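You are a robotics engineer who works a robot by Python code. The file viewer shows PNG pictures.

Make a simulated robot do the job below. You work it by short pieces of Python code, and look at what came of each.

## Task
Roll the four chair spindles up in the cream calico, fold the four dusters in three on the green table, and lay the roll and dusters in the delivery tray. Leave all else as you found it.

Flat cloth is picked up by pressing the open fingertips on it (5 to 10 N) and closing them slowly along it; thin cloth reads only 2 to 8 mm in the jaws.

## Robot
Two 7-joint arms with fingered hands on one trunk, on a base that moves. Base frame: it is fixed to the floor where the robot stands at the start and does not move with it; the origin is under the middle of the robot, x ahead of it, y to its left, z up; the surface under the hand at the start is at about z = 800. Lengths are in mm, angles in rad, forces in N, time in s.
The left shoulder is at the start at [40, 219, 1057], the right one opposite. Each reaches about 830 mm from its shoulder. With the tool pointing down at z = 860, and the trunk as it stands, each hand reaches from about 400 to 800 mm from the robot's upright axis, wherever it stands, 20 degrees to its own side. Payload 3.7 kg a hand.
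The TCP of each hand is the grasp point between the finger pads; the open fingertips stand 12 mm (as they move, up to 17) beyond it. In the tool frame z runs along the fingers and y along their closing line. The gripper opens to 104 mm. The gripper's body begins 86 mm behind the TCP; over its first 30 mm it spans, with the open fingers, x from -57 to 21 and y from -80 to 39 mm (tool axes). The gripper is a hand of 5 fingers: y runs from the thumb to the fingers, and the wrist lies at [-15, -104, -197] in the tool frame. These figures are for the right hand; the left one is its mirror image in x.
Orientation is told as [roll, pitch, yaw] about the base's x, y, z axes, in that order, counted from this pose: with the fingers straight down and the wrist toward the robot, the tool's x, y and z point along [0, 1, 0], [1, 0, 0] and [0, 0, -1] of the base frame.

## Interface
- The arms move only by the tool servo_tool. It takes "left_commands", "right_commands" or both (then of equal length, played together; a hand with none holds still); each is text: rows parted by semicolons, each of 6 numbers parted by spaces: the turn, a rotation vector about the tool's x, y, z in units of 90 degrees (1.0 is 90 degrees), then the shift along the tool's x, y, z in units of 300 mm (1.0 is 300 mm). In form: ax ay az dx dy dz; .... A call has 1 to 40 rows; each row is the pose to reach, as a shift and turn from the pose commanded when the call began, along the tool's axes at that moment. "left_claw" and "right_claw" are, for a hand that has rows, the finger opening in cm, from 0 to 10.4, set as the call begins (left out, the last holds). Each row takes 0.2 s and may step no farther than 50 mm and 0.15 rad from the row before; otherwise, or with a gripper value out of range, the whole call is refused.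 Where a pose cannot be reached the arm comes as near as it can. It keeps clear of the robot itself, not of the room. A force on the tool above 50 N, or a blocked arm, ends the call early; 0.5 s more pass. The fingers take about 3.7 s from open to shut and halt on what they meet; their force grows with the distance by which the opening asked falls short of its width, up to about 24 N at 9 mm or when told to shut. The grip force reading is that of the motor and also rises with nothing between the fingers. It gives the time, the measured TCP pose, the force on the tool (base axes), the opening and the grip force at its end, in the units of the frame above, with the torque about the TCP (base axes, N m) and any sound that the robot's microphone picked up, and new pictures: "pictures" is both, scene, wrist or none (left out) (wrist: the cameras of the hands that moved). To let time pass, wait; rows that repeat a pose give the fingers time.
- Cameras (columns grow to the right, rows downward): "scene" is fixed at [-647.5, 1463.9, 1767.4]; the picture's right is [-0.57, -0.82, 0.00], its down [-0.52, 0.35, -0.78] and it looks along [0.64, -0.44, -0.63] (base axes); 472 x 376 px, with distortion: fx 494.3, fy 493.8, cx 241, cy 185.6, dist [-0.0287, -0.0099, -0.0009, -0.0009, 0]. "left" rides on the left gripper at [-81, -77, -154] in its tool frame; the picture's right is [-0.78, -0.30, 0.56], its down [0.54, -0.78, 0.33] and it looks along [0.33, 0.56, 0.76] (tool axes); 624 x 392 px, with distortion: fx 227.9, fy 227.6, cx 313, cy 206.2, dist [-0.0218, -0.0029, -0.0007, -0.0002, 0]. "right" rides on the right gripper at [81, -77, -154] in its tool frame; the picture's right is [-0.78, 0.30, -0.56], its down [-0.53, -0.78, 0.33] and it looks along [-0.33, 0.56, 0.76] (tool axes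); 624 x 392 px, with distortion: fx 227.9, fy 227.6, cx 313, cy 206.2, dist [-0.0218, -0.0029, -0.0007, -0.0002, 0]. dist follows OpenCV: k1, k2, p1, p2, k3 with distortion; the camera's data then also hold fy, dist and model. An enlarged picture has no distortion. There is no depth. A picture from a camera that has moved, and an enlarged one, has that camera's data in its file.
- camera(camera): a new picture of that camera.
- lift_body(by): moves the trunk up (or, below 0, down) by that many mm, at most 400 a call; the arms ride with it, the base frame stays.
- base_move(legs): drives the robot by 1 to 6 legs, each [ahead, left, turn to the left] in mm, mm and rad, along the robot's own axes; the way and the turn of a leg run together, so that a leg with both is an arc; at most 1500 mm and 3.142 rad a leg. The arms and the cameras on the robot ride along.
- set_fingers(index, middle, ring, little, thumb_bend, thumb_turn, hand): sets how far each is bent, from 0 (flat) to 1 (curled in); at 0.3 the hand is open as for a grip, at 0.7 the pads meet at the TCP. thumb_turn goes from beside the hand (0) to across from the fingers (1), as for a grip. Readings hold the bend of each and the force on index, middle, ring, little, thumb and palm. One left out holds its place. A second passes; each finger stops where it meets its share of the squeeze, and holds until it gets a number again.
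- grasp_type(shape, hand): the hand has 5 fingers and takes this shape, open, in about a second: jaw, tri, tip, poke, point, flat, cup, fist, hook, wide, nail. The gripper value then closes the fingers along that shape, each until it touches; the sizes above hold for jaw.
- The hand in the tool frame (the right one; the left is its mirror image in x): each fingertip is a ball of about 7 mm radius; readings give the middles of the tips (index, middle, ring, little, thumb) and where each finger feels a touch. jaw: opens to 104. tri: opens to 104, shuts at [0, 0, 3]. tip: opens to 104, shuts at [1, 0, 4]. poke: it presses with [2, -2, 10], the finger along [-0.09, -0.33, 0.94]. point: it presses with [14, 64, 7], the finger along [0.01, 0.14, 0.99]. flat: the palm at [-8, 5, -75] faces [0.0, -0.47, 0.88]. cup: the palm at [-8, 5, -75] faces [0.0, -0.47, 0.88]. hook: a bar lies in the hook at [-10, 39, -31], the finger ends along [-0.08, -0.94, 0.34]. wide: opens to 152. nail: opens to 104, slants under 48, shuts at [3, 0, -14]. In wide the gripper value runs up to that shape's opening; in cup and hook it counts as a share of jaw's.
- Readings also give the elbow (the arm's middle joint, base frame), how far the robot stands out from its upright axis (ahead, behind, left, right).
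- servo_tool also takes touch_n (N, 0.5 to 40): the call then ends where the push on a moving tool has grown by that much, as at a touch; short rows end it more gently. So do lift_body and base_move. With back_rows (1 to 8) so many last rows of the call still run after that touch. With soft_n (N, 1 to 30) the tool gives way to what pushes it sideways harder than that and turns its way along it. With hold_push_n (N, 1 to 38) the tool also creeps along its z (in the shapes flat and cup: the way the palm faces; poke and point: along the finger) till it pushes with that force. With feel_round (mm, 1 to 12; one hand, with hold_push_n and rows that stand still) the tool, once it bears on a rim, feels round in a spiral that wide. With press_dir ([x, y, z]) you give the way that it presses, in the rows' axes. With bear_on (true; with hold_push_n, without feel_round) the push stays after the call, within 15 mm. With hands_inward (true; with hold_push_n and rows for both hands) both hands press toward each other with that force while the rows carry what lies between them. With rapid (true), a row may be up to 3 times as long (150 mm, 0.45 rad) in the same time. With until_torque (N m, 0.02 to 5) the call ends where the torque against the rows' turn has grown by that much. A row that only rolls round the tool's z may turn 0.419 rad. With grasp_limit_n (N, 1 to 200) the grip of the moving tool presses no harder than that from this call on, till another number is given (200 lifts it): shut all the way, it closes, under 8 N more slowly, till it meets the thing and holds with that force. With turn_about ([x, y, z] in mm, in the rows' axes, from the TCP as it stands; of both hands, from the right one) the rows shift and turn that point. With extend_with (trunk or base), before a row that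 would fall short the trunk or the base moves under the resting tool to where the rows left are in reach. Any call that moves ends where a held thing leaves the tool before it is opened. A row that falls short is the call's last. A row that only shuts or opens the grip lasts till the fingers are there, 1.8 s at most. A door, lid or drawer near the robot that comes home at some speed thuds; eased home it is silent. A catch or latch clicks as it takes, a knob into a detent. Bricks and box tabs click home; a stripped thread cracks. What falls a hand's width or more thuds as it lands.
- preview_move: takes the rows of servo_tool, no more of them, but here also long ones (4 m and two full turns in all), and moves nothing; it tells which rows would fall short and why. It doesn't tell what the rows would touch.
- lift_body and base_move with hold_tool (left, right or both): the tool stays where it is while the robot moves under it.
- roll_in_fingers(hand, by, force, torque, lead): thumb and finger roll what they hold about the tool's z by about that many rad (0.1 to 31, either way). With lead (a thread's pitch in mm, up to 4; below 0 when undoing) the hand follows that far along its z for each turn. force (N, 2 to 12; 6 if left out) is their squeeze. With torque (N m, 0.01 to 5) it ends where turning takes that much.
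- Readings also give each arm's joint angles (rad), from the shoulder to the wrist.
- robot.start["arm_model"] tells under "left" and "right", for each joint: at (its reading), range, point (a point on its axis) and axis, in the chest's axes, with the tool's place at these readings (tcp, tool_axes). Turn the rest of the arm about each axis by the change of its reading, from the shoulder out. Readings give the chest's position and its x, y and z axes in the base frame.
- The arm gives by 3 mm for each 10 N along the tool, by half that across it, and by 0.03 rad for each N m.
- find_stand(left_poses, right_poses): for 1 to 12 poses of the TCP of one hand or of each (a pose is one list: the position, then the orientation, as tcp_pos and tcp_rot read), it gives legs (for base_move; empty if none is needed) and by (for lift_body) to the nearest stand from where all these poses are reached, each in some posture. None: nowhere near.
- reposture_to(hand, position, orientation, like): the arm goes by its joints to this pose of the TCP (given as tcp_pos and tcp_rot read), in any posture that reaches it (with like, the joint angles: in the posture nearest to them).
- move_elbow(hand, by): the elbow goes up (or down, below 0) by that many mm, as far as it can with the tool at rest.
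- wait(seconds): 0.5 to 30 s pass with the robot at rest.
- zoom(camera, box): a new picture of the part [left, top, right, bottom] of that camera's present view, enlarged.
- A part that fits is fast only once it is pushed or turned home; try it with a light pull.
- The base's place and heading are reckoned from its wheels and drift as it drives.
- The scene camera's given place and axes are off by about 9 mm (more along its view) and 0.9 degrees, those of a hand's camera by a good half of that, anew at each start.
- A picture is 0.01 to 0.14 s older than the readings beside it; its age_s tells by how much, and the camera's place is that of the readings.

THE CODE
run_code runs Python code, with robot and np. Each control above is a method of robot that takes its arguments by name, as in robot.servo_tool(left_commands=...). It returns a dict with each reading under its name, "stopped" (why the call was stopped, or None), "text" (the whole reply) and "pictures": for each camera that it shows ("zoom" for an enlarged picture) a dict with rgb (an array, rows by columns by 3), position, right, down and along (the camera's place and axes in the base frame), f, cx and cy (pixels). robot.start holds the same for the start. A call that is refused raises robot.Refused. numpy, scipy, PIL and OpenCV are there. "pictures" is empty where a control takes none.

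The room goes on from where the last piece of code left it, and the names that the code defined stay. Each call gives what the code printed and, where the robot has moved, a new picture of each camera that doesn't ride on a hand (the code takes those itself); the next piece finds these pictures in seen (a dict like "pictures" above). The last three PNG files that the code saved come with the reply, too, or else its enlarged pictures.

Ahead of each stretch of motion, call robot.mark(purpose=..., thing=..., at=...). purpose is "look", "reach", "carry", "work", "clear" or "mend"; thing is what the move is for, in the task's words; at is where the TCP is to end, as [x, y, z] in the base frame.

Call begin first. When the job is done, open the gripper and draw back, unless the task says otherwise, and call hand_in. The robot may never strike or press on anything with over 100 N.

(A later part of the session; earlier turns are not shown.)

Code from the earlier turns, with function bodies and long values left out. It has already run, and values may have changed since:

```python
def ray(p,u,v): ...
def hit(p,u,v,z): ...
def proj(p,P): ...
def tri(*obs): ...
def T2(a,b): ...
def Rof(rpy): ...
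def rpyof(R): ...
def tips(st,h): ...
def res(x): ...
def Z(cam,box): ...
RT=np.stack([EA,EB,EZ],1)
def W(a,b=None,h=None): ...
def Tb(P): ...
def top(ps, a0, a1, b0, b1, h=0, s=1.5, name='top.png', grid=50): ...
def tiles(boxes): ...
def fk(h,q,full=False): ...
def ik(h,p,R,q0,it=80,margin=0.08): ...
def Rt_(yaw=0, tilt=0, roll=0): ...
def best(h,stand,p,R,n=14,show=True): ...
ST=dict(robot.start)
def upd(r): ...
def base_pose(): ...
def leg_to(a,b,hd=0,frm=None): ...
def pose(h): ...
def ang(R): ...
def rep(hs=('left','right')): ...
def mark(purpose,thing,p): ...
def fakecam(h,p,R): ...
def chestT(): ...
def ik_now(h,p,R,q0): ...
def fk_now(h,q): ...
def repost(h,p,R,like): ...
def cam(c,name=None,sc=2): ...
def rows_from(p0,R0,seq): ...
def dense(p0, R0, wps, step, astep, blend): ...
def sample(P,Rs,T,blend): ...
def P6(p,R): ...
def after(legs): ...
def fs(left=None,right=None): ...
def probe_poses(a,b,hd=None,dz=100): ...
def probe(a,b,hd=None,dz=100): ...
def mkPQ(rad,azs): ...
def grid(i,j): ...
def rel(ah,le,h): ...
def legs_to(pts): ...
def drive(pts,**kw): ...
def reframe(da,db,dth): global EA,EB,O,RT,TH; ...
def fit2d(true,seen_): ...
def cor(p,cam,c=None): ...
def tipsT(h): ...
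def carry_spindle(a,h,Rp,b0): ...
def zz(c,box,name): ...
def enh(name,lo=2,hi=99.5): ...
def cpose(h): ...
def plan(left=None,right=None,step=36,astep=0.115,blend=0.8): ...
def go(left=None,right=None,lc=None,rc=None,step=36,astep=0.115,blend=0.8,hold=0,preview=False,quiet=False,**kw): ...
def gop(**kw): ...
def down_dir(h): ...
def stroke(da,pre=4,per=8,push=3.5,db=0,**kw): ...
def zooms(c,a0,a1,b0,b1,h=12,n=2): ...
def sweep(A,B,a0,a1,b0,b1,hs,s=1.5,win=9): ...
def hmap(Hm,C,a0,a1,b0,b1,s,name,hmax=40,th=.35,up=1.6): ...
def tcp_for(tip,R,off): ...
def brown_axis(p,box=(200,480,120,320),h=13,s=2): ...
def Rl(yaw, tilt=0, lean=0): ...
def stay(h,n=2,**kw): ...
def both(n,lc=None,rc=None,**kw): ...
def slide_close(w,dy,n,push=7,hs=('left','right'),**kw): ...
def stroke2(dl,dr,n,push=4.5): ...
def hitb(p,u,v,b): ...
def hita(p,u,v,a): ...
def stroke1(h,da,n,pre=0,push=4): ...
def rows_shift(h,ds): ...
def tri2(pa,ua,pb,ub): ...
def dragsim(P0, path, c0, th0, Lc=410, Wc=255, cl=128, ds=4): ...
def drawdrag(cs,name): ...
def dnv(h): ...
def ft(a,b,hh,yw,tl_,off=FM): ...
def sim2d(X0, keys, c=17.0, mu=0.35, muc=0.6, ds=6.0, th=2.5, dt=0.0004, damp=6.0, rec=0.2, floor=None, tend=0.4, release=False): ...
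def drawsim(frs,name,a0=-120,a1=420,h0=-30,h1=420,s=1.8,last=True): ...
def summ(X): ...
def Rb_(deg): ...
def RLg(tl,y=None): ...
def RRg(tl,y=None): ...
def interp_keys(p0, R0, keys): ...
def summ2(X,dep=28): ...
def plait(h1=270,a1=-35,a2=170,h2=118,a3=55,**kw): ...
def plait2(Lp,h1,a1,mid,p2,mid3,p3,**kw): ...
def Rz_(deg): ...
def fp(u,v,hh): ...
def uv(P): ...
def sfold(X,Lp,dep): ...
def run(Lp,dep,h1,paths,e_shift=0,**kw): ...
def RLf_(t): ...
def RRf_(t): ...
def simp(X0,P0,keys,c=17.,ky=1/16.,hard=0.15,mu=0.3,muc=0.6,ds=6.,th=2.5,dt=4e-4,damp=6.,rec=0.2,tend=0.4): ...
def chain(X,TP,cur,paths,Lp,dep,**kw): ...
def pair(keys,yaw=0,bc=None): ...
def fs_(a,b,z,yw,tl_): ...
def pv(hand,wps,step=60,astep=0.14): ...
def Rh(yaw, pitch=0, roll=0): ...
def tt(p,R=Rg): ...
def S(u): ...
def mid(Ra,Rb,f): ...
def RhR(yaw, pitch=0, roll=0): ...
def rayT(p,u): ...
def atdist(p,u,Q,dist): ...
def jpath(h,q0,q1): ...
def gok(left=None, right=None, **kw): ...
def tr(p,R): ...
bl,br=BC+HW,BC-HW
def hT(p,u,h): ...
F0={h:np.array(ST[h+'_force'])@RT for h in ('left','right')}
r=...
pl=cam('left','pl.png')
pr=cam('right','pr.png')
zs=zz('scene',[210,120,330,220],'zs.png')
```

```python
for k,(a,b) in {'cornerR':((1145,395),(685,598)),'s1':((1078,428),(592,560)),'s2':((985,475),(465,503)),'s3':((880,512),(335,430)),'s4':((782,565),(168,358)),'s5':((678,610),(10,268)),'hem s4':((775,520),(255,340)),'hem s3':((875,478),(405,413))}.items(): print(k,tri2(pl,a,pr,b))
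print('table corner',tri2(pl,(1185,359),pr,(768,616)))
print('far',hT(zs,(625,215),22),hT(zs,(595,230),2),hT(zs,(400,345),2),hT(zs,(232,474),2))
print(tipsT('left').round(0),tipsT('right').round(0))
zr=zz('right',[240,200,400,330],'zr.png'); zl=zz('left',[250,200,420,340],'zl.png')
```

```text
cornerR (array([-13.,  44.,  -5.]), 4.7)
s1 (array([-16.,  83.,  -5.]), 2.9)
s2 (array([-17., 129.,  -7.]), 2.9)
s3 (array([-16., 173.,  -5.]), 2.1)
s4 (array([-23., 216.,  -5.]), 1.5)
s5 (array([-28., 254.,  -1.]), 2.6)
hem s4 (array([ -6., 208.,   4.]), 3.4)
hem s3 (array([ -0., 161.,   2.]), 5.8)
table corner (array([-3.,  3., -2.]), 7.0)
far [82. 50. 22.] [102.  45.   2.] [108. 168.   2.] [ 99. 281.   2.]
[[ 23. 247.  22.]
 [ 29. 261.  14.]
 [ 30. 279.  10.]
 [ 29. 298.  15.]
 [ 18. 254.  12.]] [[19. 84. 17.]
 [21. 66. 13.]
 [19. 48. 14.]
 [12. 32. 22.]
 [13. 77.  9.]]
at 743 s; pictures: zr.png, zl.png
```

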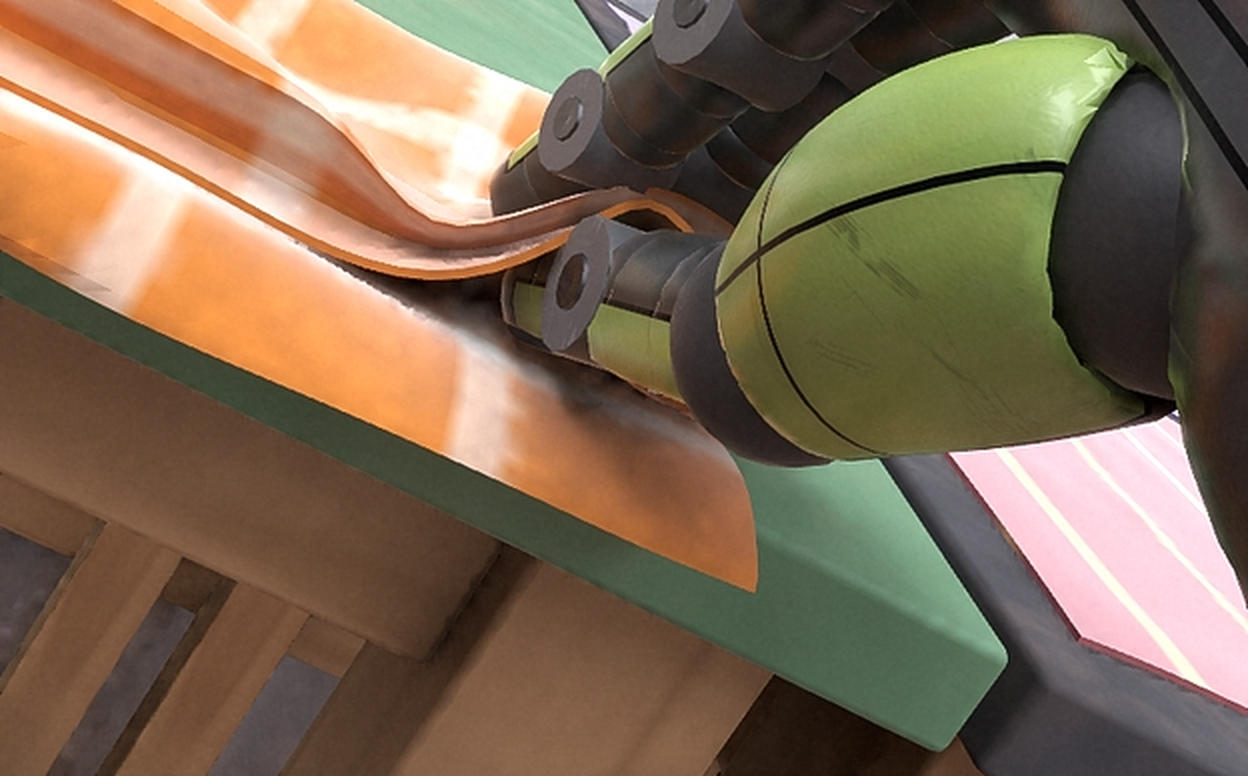

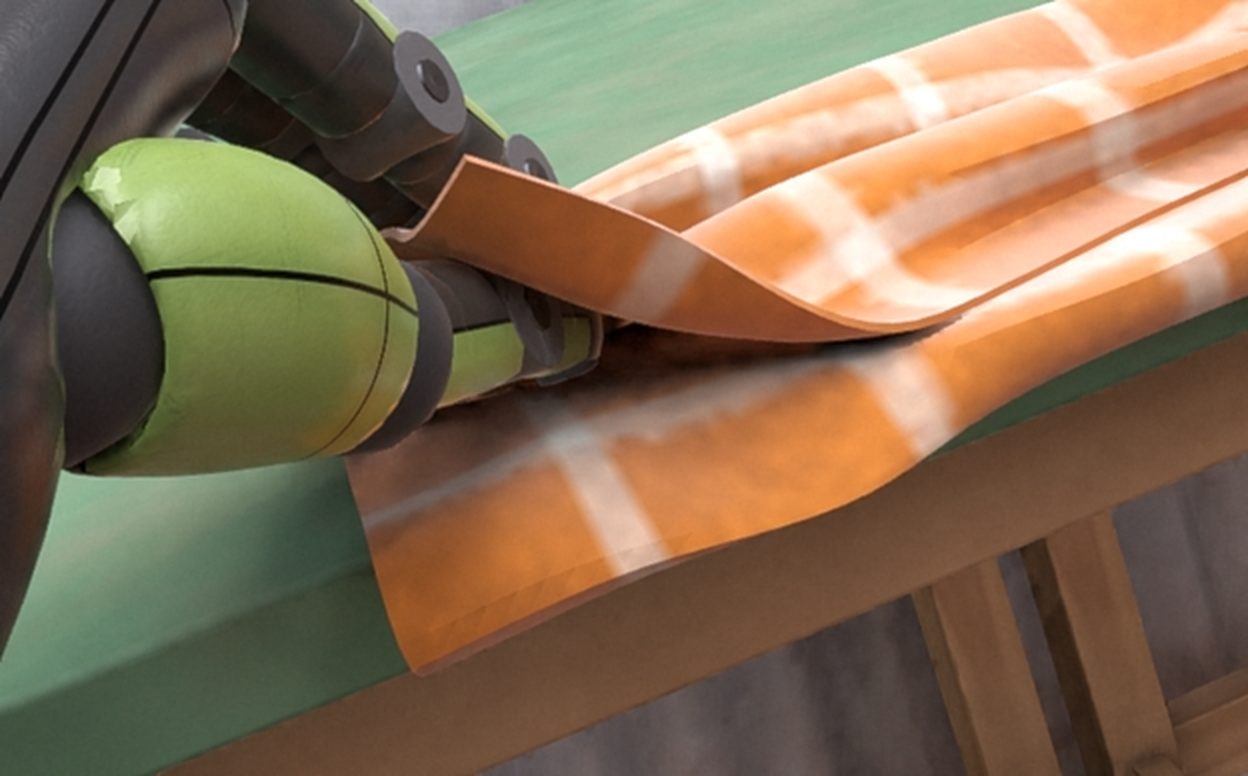

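```python
r=gok(left=[(1,(19,bl,17),RLg(48)),(1,(19,bl,16.5),RLg(48)),(2,(19,bl,16.5),RLg(48))],right=[(1,(20,br,22),RRg(48)),(1,(28,br,20),RRg(48)),(2,(28,br,12.5),RRg(48))])
print({h:(np.array(ST[h+'_force'])@RT-F0[h]).round(1) for h in F0})
if (np.array(ST['right_force'])@RT-F0['right'])[2]>4.5:
    r=gok(left=[(3,(16,bl,16.0),RLg(48))],right=[(3,(11,br,11.5),RRg(48))])
    print({h:(np.array(ST[h+'_force'])@RT-F0[h]).round(1) for h in F0})
pl=cam('left','pl.png'); pr=cam('right','pr.png'); zs=zz('scene',[210,120,330,220],'zs.png')
```

```text
4 rows ['every row is in reach']
t 744.4 stopped None base [-424.2  439.6   -8.7] chest 1052.4
  left [ 18.  255.4  17.9] [ -3.7  48.8 -27.1] F [ 0.2 -1.3  4.6] w 0.0 gf 12.0 ff [0.1, 0.1, 0.0, 0.0, 0.0, 0.0] q [ 1.26  0.12 -2.    1.88 -0.42 -1.61  2.2 ]
  right [27.5 76.5 15.8] [ 1.5 48.1  6.9] F [-1.2  0.   7. ] w 0.0 gf 12.1 ff [0.1, 0.0, 0.0, 0.1, 0.0, 0.0] q [ 0.04  1.24 -0.49  2.04 -0.88 -0.36  2.08]
{'left': array([ 0.4, -0.4,  2.9]), 'right': array([-0.9, -0. ,  5.4])}
3 rows ['every row is in reach']
t 745.4 stopped None base [-424.2  439.6   -8.7] chest 1052.4
  left [ 15.8 255.5  17.4] [ -3.7  48.8 -27.2] F [ 0.6 -1.4  4.4] w 0.0 gf 11.7 ff [0.0, 0.0, 0.1, 0.1, 0.1, 0.1] q [ 1.25  0.11 -2.    1.88 -0.43 -1.62  2.19]
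  right [11.9 76.2 15.6] [ 1.5 48.2  6.9] F [1.3 0.4 6.9] w 0.0 gf 12.3 ff [0.1, 0.0, 0.0, 0.0, 0.0, 0.0] q [-0.08  1.27 -0.42  2.08 -0.96 -0.39  2.15]
{'left': array([ 0.9, -0.6,  2.7]), 'right': array([1.6, 0.3, 5.3])}
at 746 s; pictures: scene, pl.png, pr.png, zs.png
```

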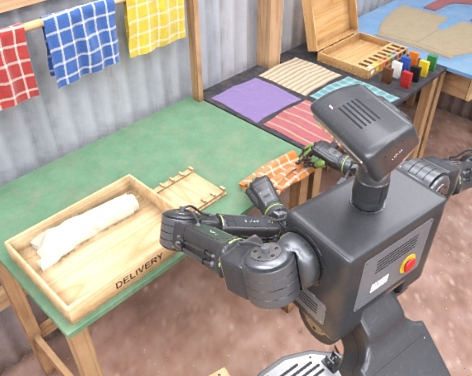

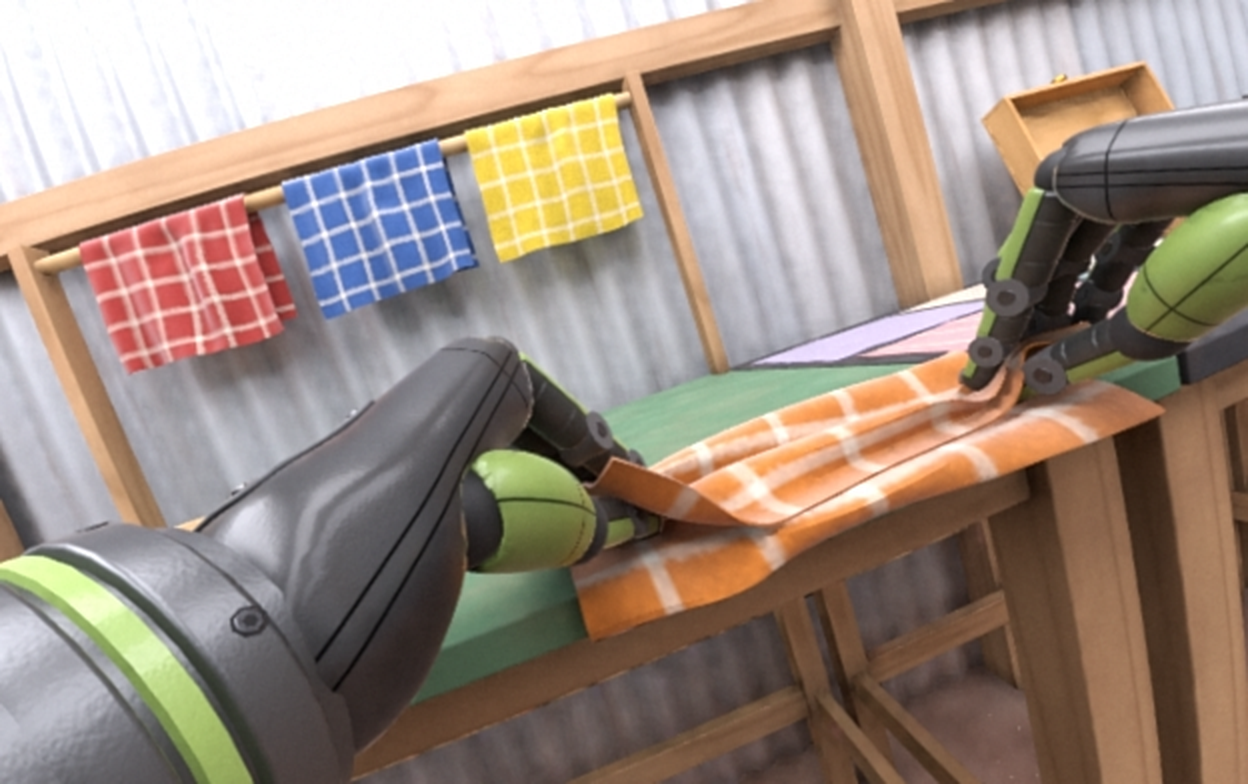

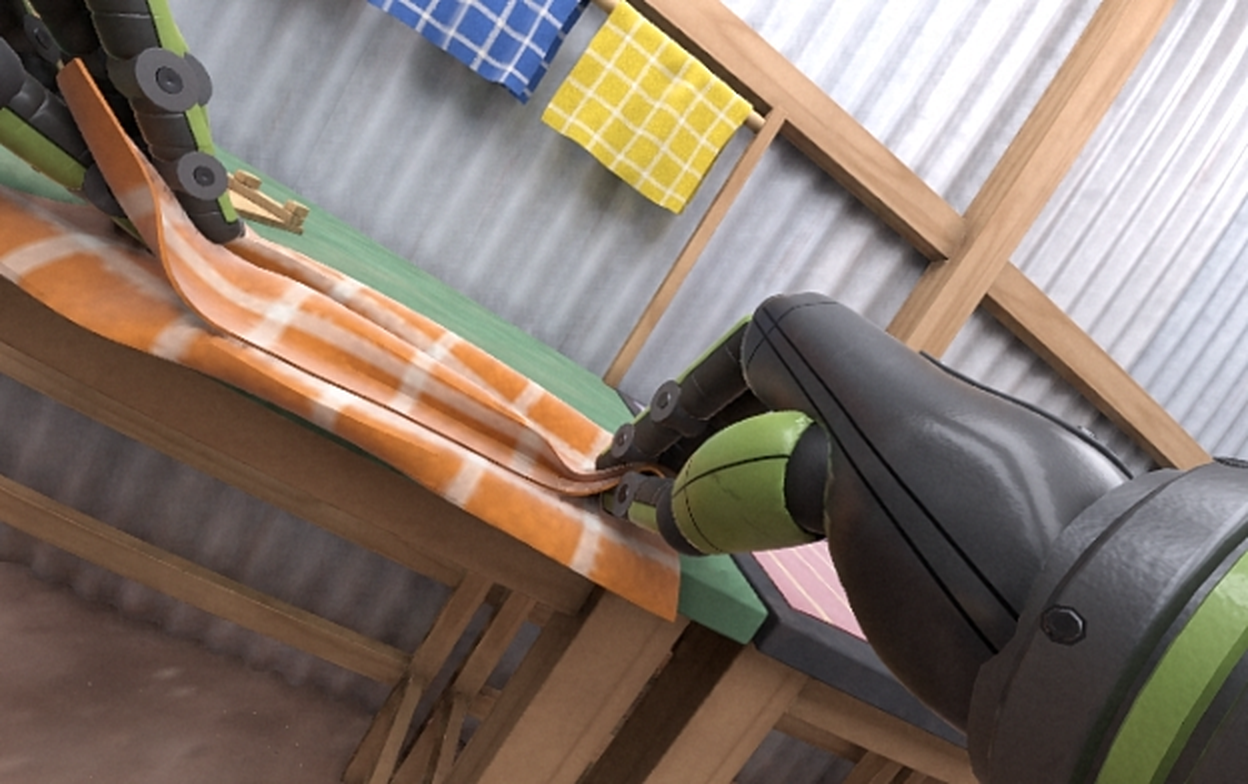

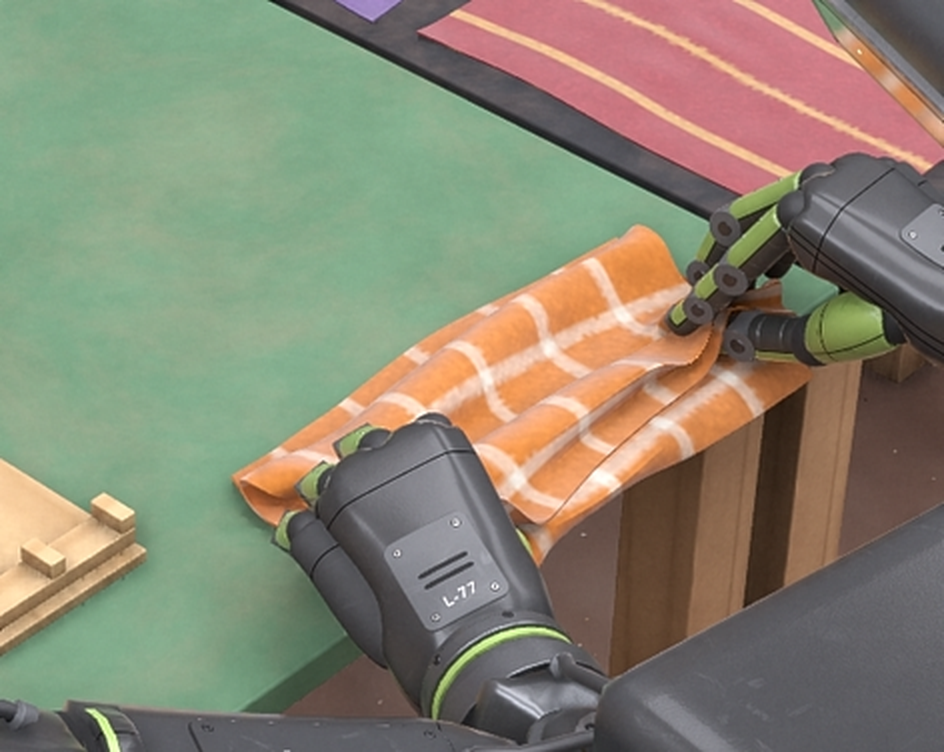

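```python
def thT(h,tip,R,w):  # TCP for a thumb-tip centre at opening w
    return np.array(tip,float)-R@np.array([0,-8.3-w/2,3.])
mark('reach','orange duster',(-40,br,35))
r=gok(right=[(2,thT((9,br,19),RRg(48),24),RRg(48)),(1,thT((8,br,19),RRg(48),24),RRg(48)),(4,thT((-50,br,19),RRg(56),24),RRg(56))],rc=26)
pl=cam('left','pl.png'); pr=cam('right','pr.png'); zs=zz('scene',[210,120,330,220],'zs.png'); rep(['left'])
```

```text
Traceback (most recent call last):
  File "code265", line 4, in <module>
    r=gok(right=[(2,thT((9,br,19),RRg(48),24),RRg(48)),(1,thT((8,br,19),RRg(48),24),RRg(48)),(4,thT((-50,br,19),RRg(56),24),RRg(56))],rc=26)
                    ~~~^^^^^^^^^^^^^^^^^^^^^^
TypeError: thT() missing 1 required positional argument: 'w'
at 746 s; pictures: none, as the robot has not moved
```

```python
def thT(tip,R,w):  # TCP for a thumb-tip centre at opening w
    return np.array(tip,float)-R@np.array([0,-8.3-w/2,3.])
r=gok(right=[(2,thT((9,br,19),RRg(48),24),RRg(48)),(1,thT((8,br,19),RRg(48),24),RRg(48)),(4,thT((-50,br,19),RRg(56),24),RRg(56))],rc=26)
pl=cam('left','pl.png'); pr=cam('right','pr.png'); zs=zz('scene',[210,120,330,220],'zs.png'); rep(['left'])
```

```text
7 rows ['every row is in reach']
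t 747.3 stopped None base [-424.2  439.6   -8.7] chest 1052.8
  right [-41.5  76.3  39.1] [ 1.5 56.2  6.9] F [-0.3 -0.5  1.7] w 29.1 gf 0.0 ff [0.1, 0.1, 0.0, 0.2, 0.1, 0.0] q [-0.5   1.51 -0.27  2.19 -1.37 -0.78  2.59]
t 747.3 stopped None base [-424.2  439.6   -8.7] chest 1052.8
  left [ 15.8 255.5  17.3] [ -3.7  48.8 -27.1] F [ 0.2 -0.9  4.7] w 0.0 gf 12.0 ff [0.0, 0.0, 0.0, 0.0, 0.0, 0.0] q [ 1.25  0.12 -2.    1.88 -0.43 -1.62  2.19]
at 747 s; pictures: scene, pl.png, pr.png, zs.png
```

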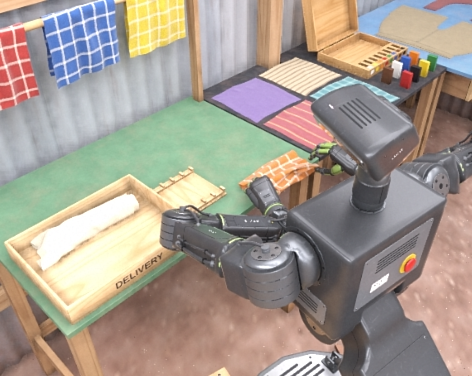

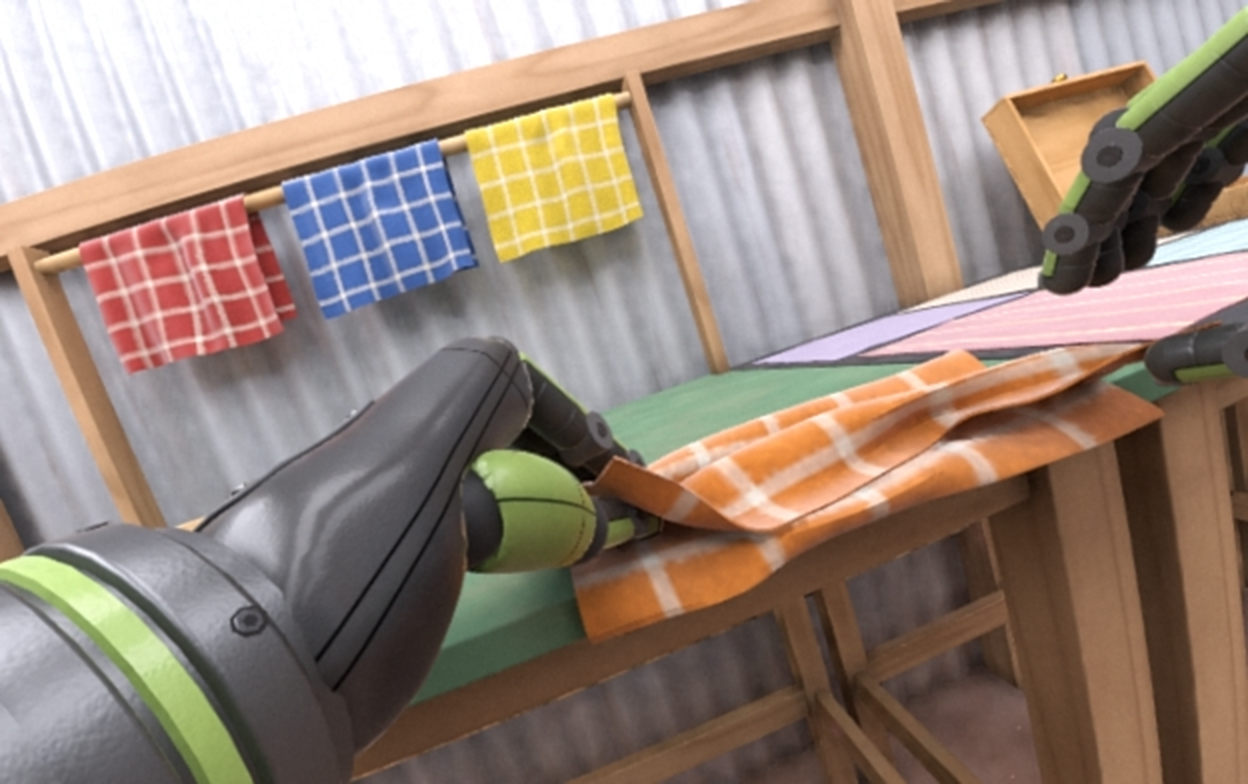

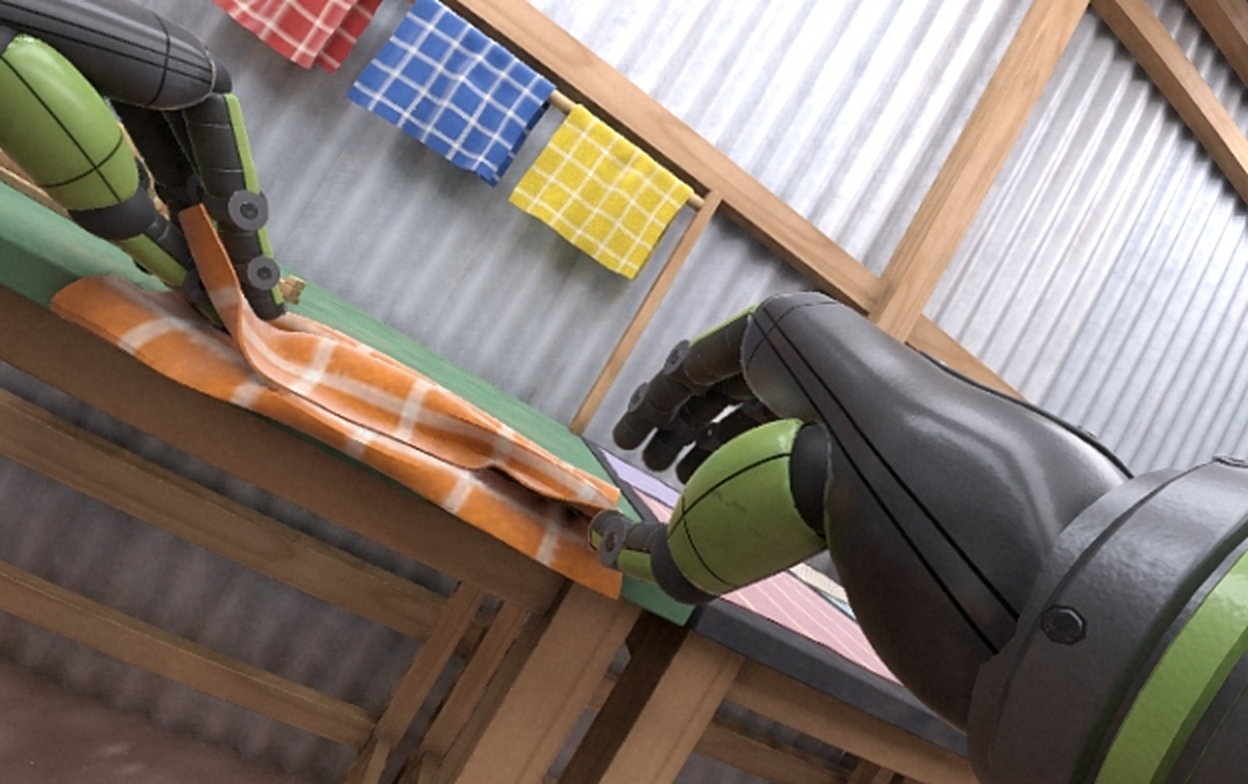

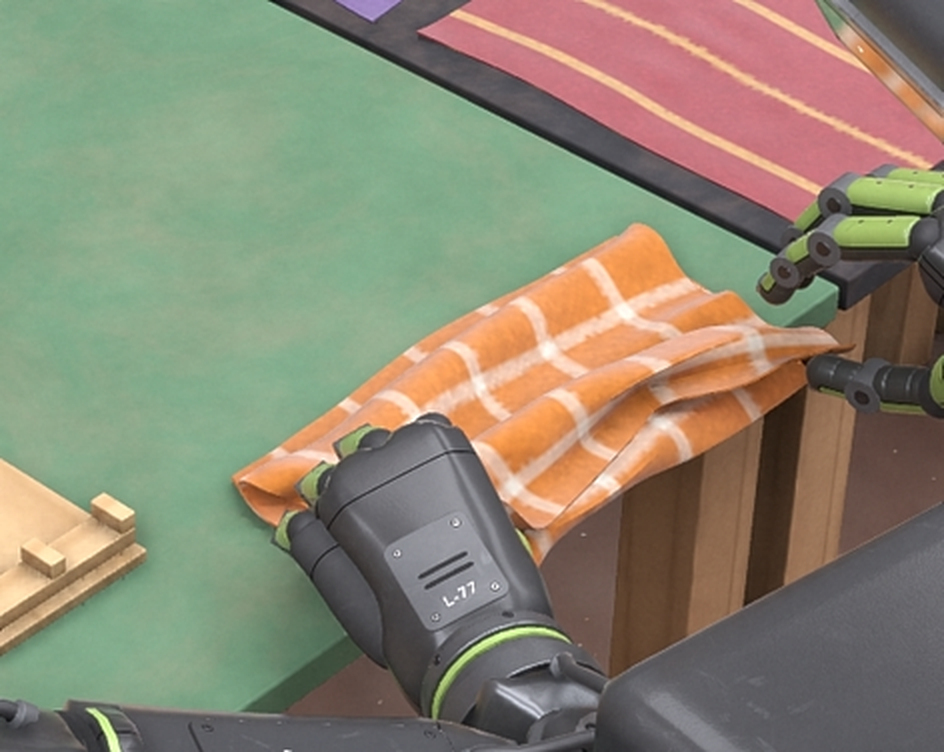

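```python
zl=zz('left',[450,140,624,250],'zl.png'); zr=zz('right',[200,200,350,320],'zr.png'); zs=zz('scene',[275,140,325,185],'zs.png'); print(tipsT('right').round(0))
```

```text
[[-27.  83.  54.]
 [-26.  66.  53.]
 [-25.  48.  54.]
 [-34.  33.  62.]
 [-52.  77.  21.]]
at 747 s; pictures: zl.png, zr.png, zs.png
```

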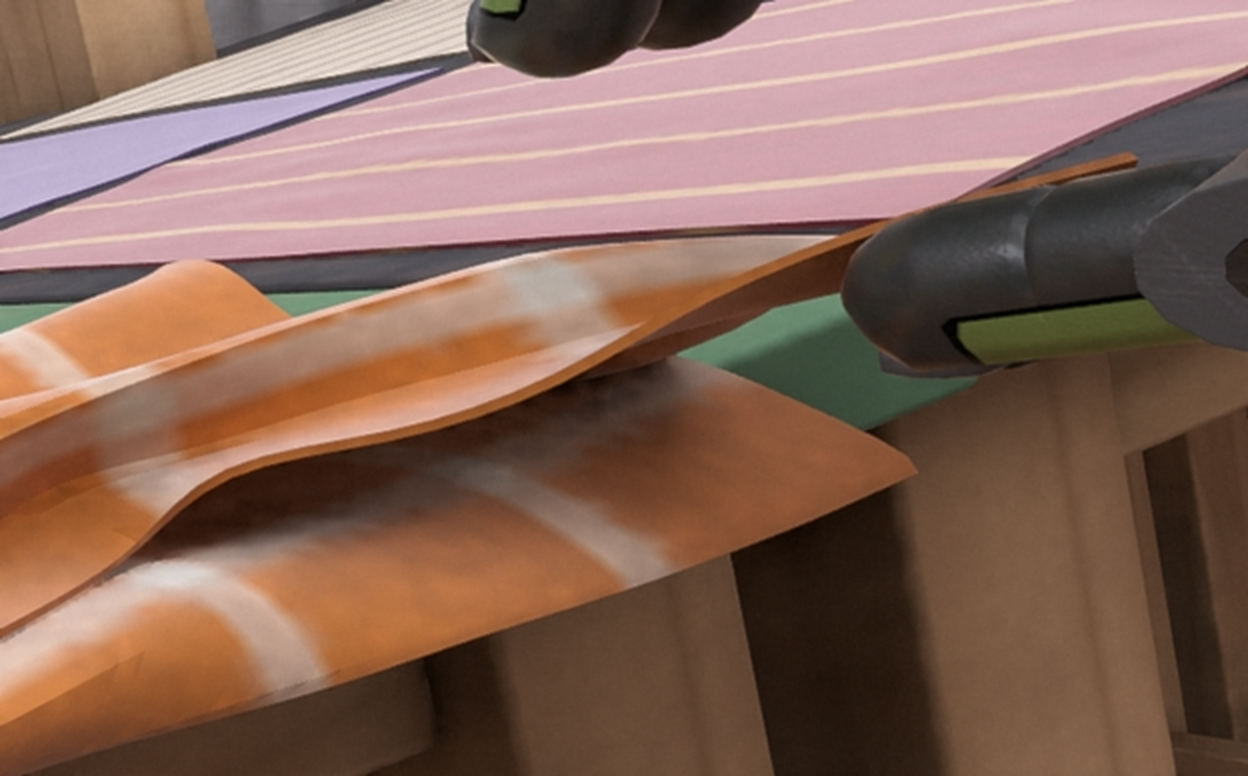

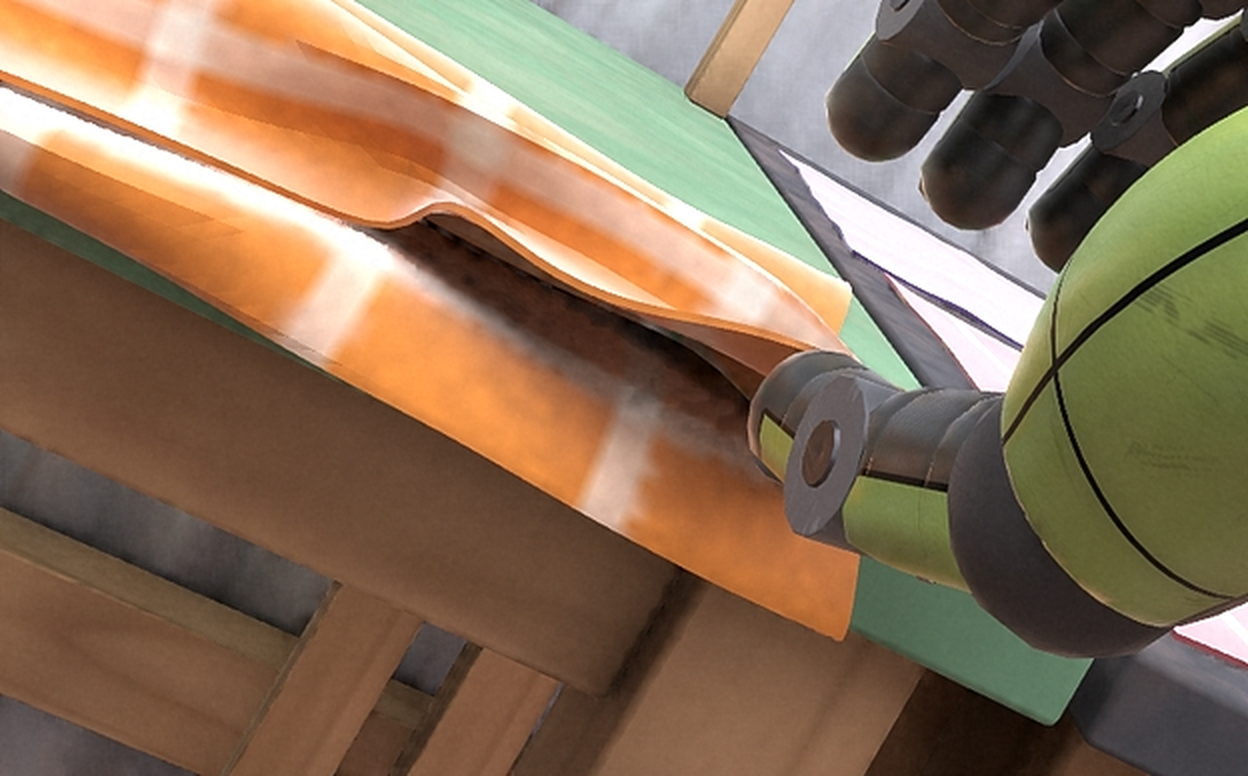

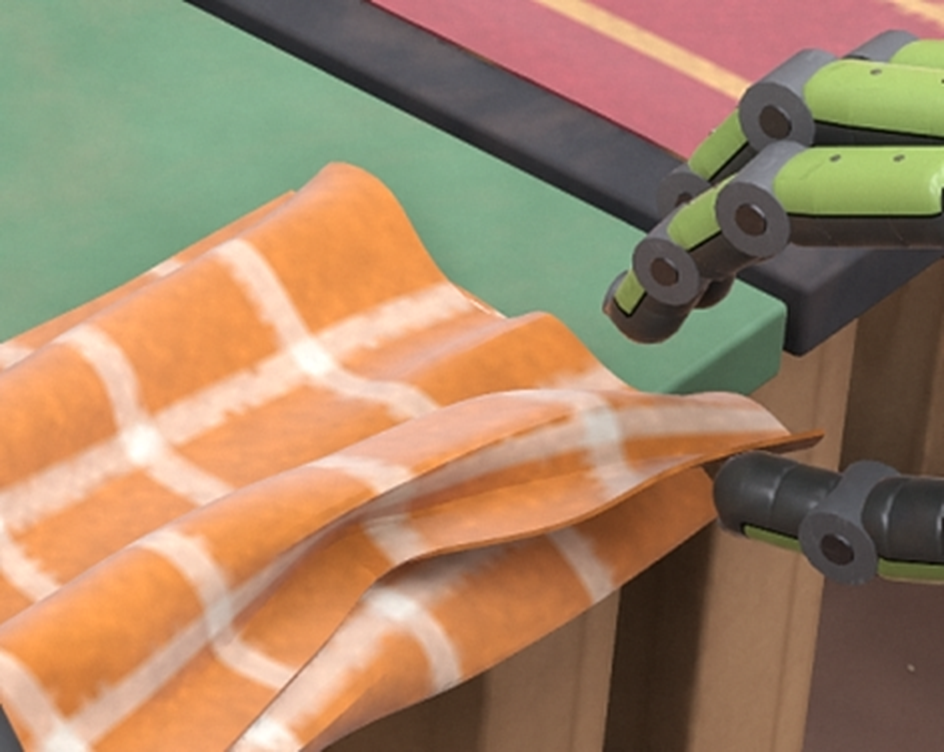

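```python
R8=RRg(80); bq=br+3
mark('reach','orange duster',(-12,bq,12))
r=gok(right=[(3,thT((-58,bq,-18),RRg(72),50),RRg(72)),(1,thT((-45,bq,-30),RRg(77),62),RRg(77)),(2,thT((-13,bq,-27),R8,62),R8)],rc=62)
if r: pl=cam('left','pl.png'); zl=zz('left',[430,110,624,270],'zl.png'); zr=zz('right',[200,170,400,330],'zr.png'); print(tipsT('right').round(0))
```

```text
6 rows ['every row is in reach']
t 749.0 stopped None base [-424.2  439.6   -8.7] chest 1052.8
  right [-9.2 79.2 13.5] [ 3.9 80.   4.3] F [ 0.2 -0.1  2.1] w 60.2 gf 0.0 ff [0.0, 0.0, 0.0, 0.1, 0.0, 0.1] q [-0.13  1.   -0.52  1.78 -2.09 -0.91  2.91]
[[  1.  87.  50.]
 [  2.  69.  50.]
 [  2.  51.  51.]
 [ -8.  36.  55.]
 [-14.  78. -26.]]
at 749 s; pictures: scene, pl.png, zl.png, zr.png
```

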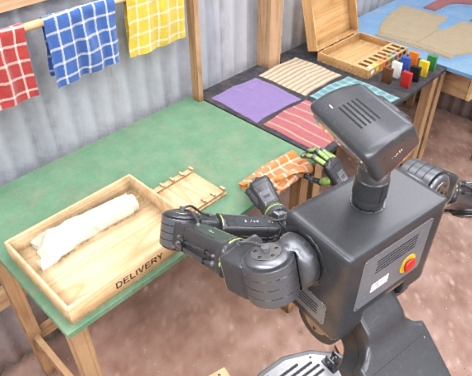

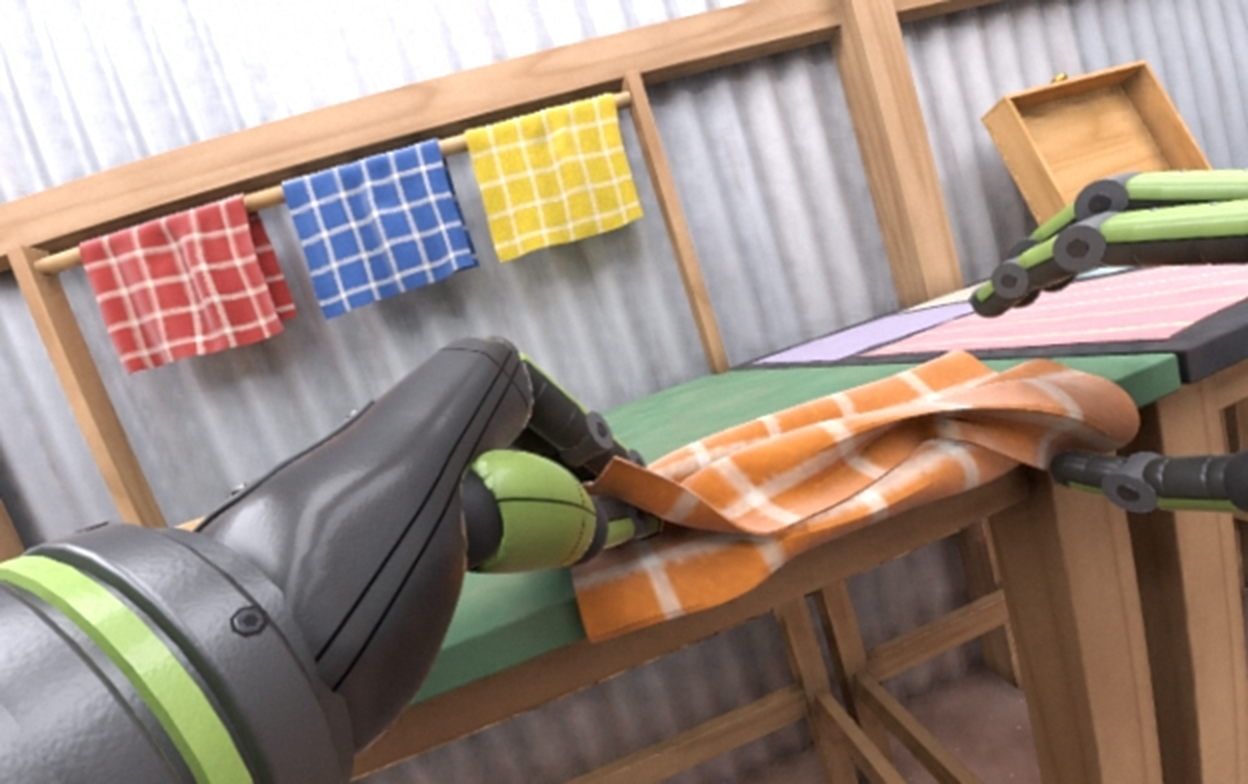

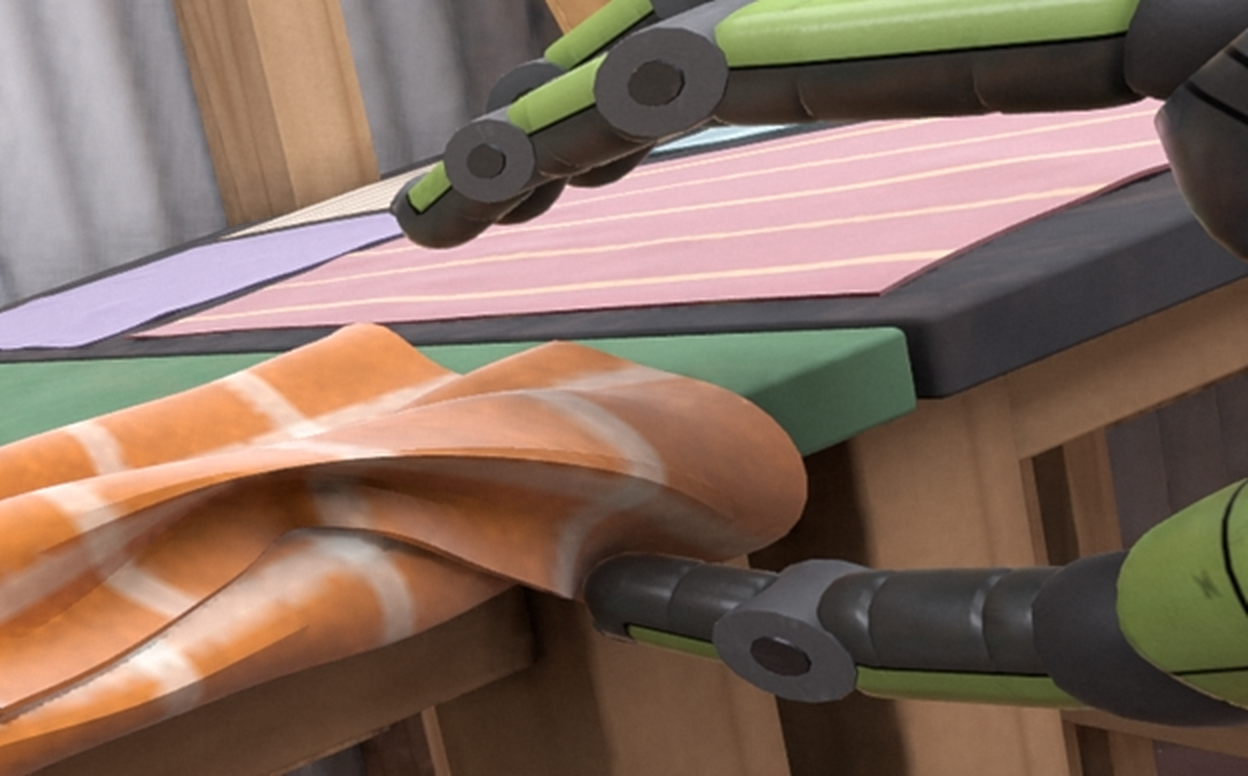

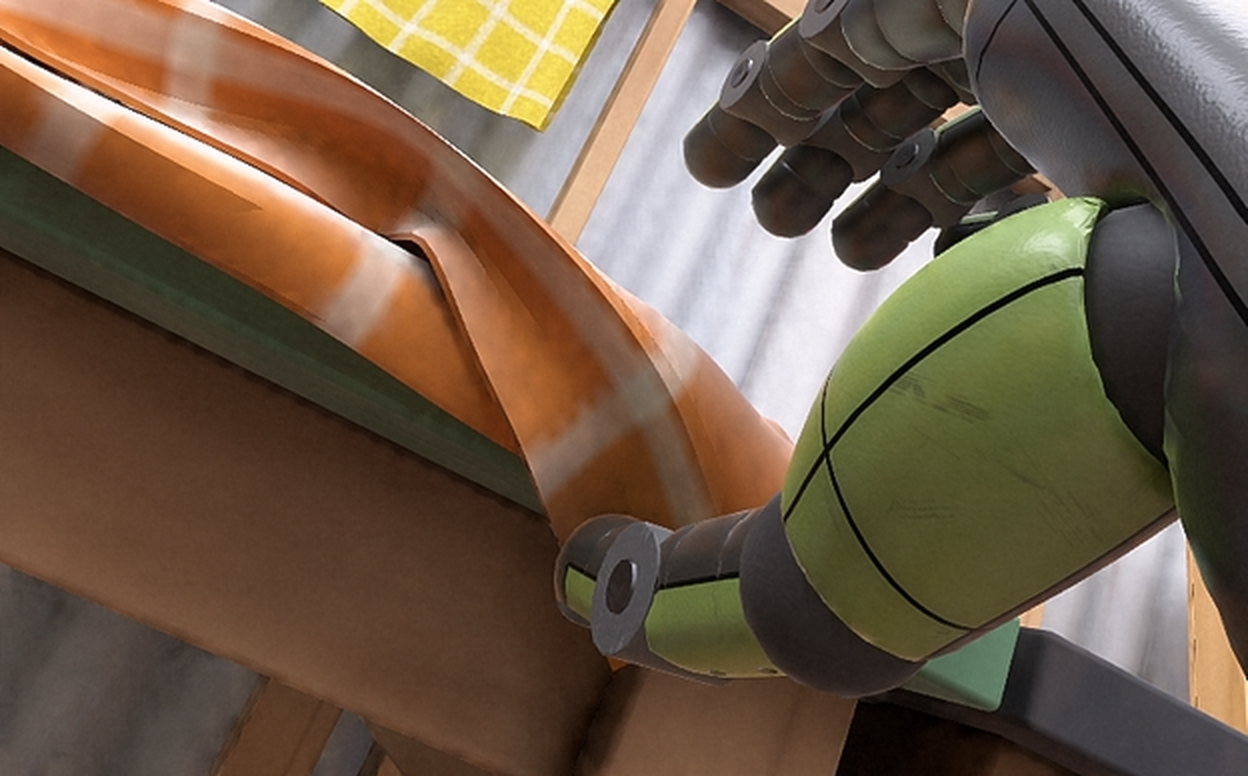

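```python
print('hem s1',tri2(zl,(570,592),zr,(535,485)),'c1 s1',tri2(zl,(612,503),zr,(643,388)))
print('fold s2',tri2(zl,(398,640),zr,(340,330)))
for u in [(555,400),(300,418),(555,342),(365,325),(805,480),(660,470)]: print(u,[hitb(zl,u[0]/2,u[1]/2,b).round(0) for b in (45,80)])
zs=zz('scene',[255,135,325,195],'zs.png')
```

```text
hem s1 (array([-15.,  97., -19.]), 2.5) c1 s1 (array([-23.,  92.,  -3.]), 6.7)
fold s2 (array([-18., 133., -13.]), 3.4)
(555, 400) [array([26., 45., -5.]), array([-4., 80.,  8.])]
(300, 418) [array([ 95.,  45., -11.]), array([54., 80.,  3.])]
(555, 342) [array([23., 45.,  8.]), array([-7., 80., 19.])]
(365, 325) [array([67., 45., 15.]), array([30., 80., 25.])]
(805, 480) [array([-13.,  45., -20.]), array([-37.,  80.,  -5.])]
(660, 470) [array([  9.,  45., -19.]), array([-18.,  80.,  -4.])]
at 749 s; pictures: zs.png
```

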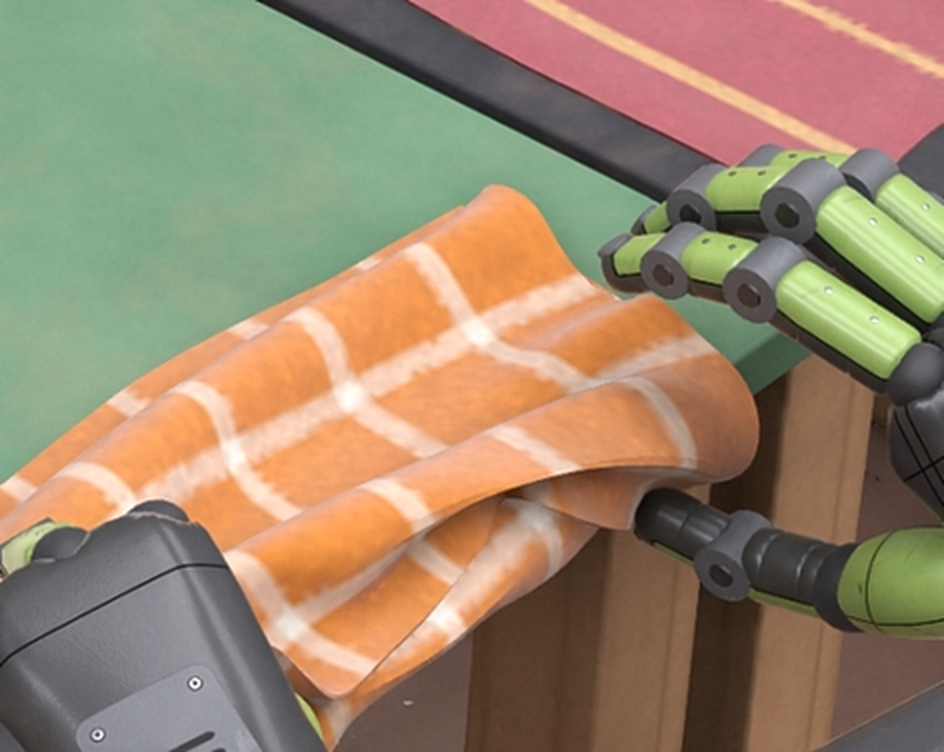

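```python
mark('mend','orange duster',(-8,bq,0))
r=gok(right=[(4,thT((-12,bq,-56),R8,90),R8)],rc=90)
if r: pl=cam('left','pl.png'); zl=zz('left',[430,130,624,300],'zl.png'); zr=zz('right',[200,170,400,340],'zr.png'); print(tipsT('right').round(0))
```

```text
4 rows ['every row is in reach']
t 750.2 stopped None base [-424.2  439.6   -8.7] chest 1052.8
  right [-5.6 79.5 -2.5] [ 4.  80.   4.1] F [ 0.5 -0.3  2.4] w 88.9 gf 0.1 ff [0.0, 0.1, 0.0, 0.1, 0.0, 0.1] q [-0.1   0.97 -0.56  1.72 -2.13 -0.93  2.93]
[[  7.  87.  48.]
 [  9.  70.  48.]
 [  8.  53.  50.]
 [ -6.  36.  51.]
 [-12.  79. -56.]]
at 750 s; pictures: scene, pl.png, zl.png, zr.png
```

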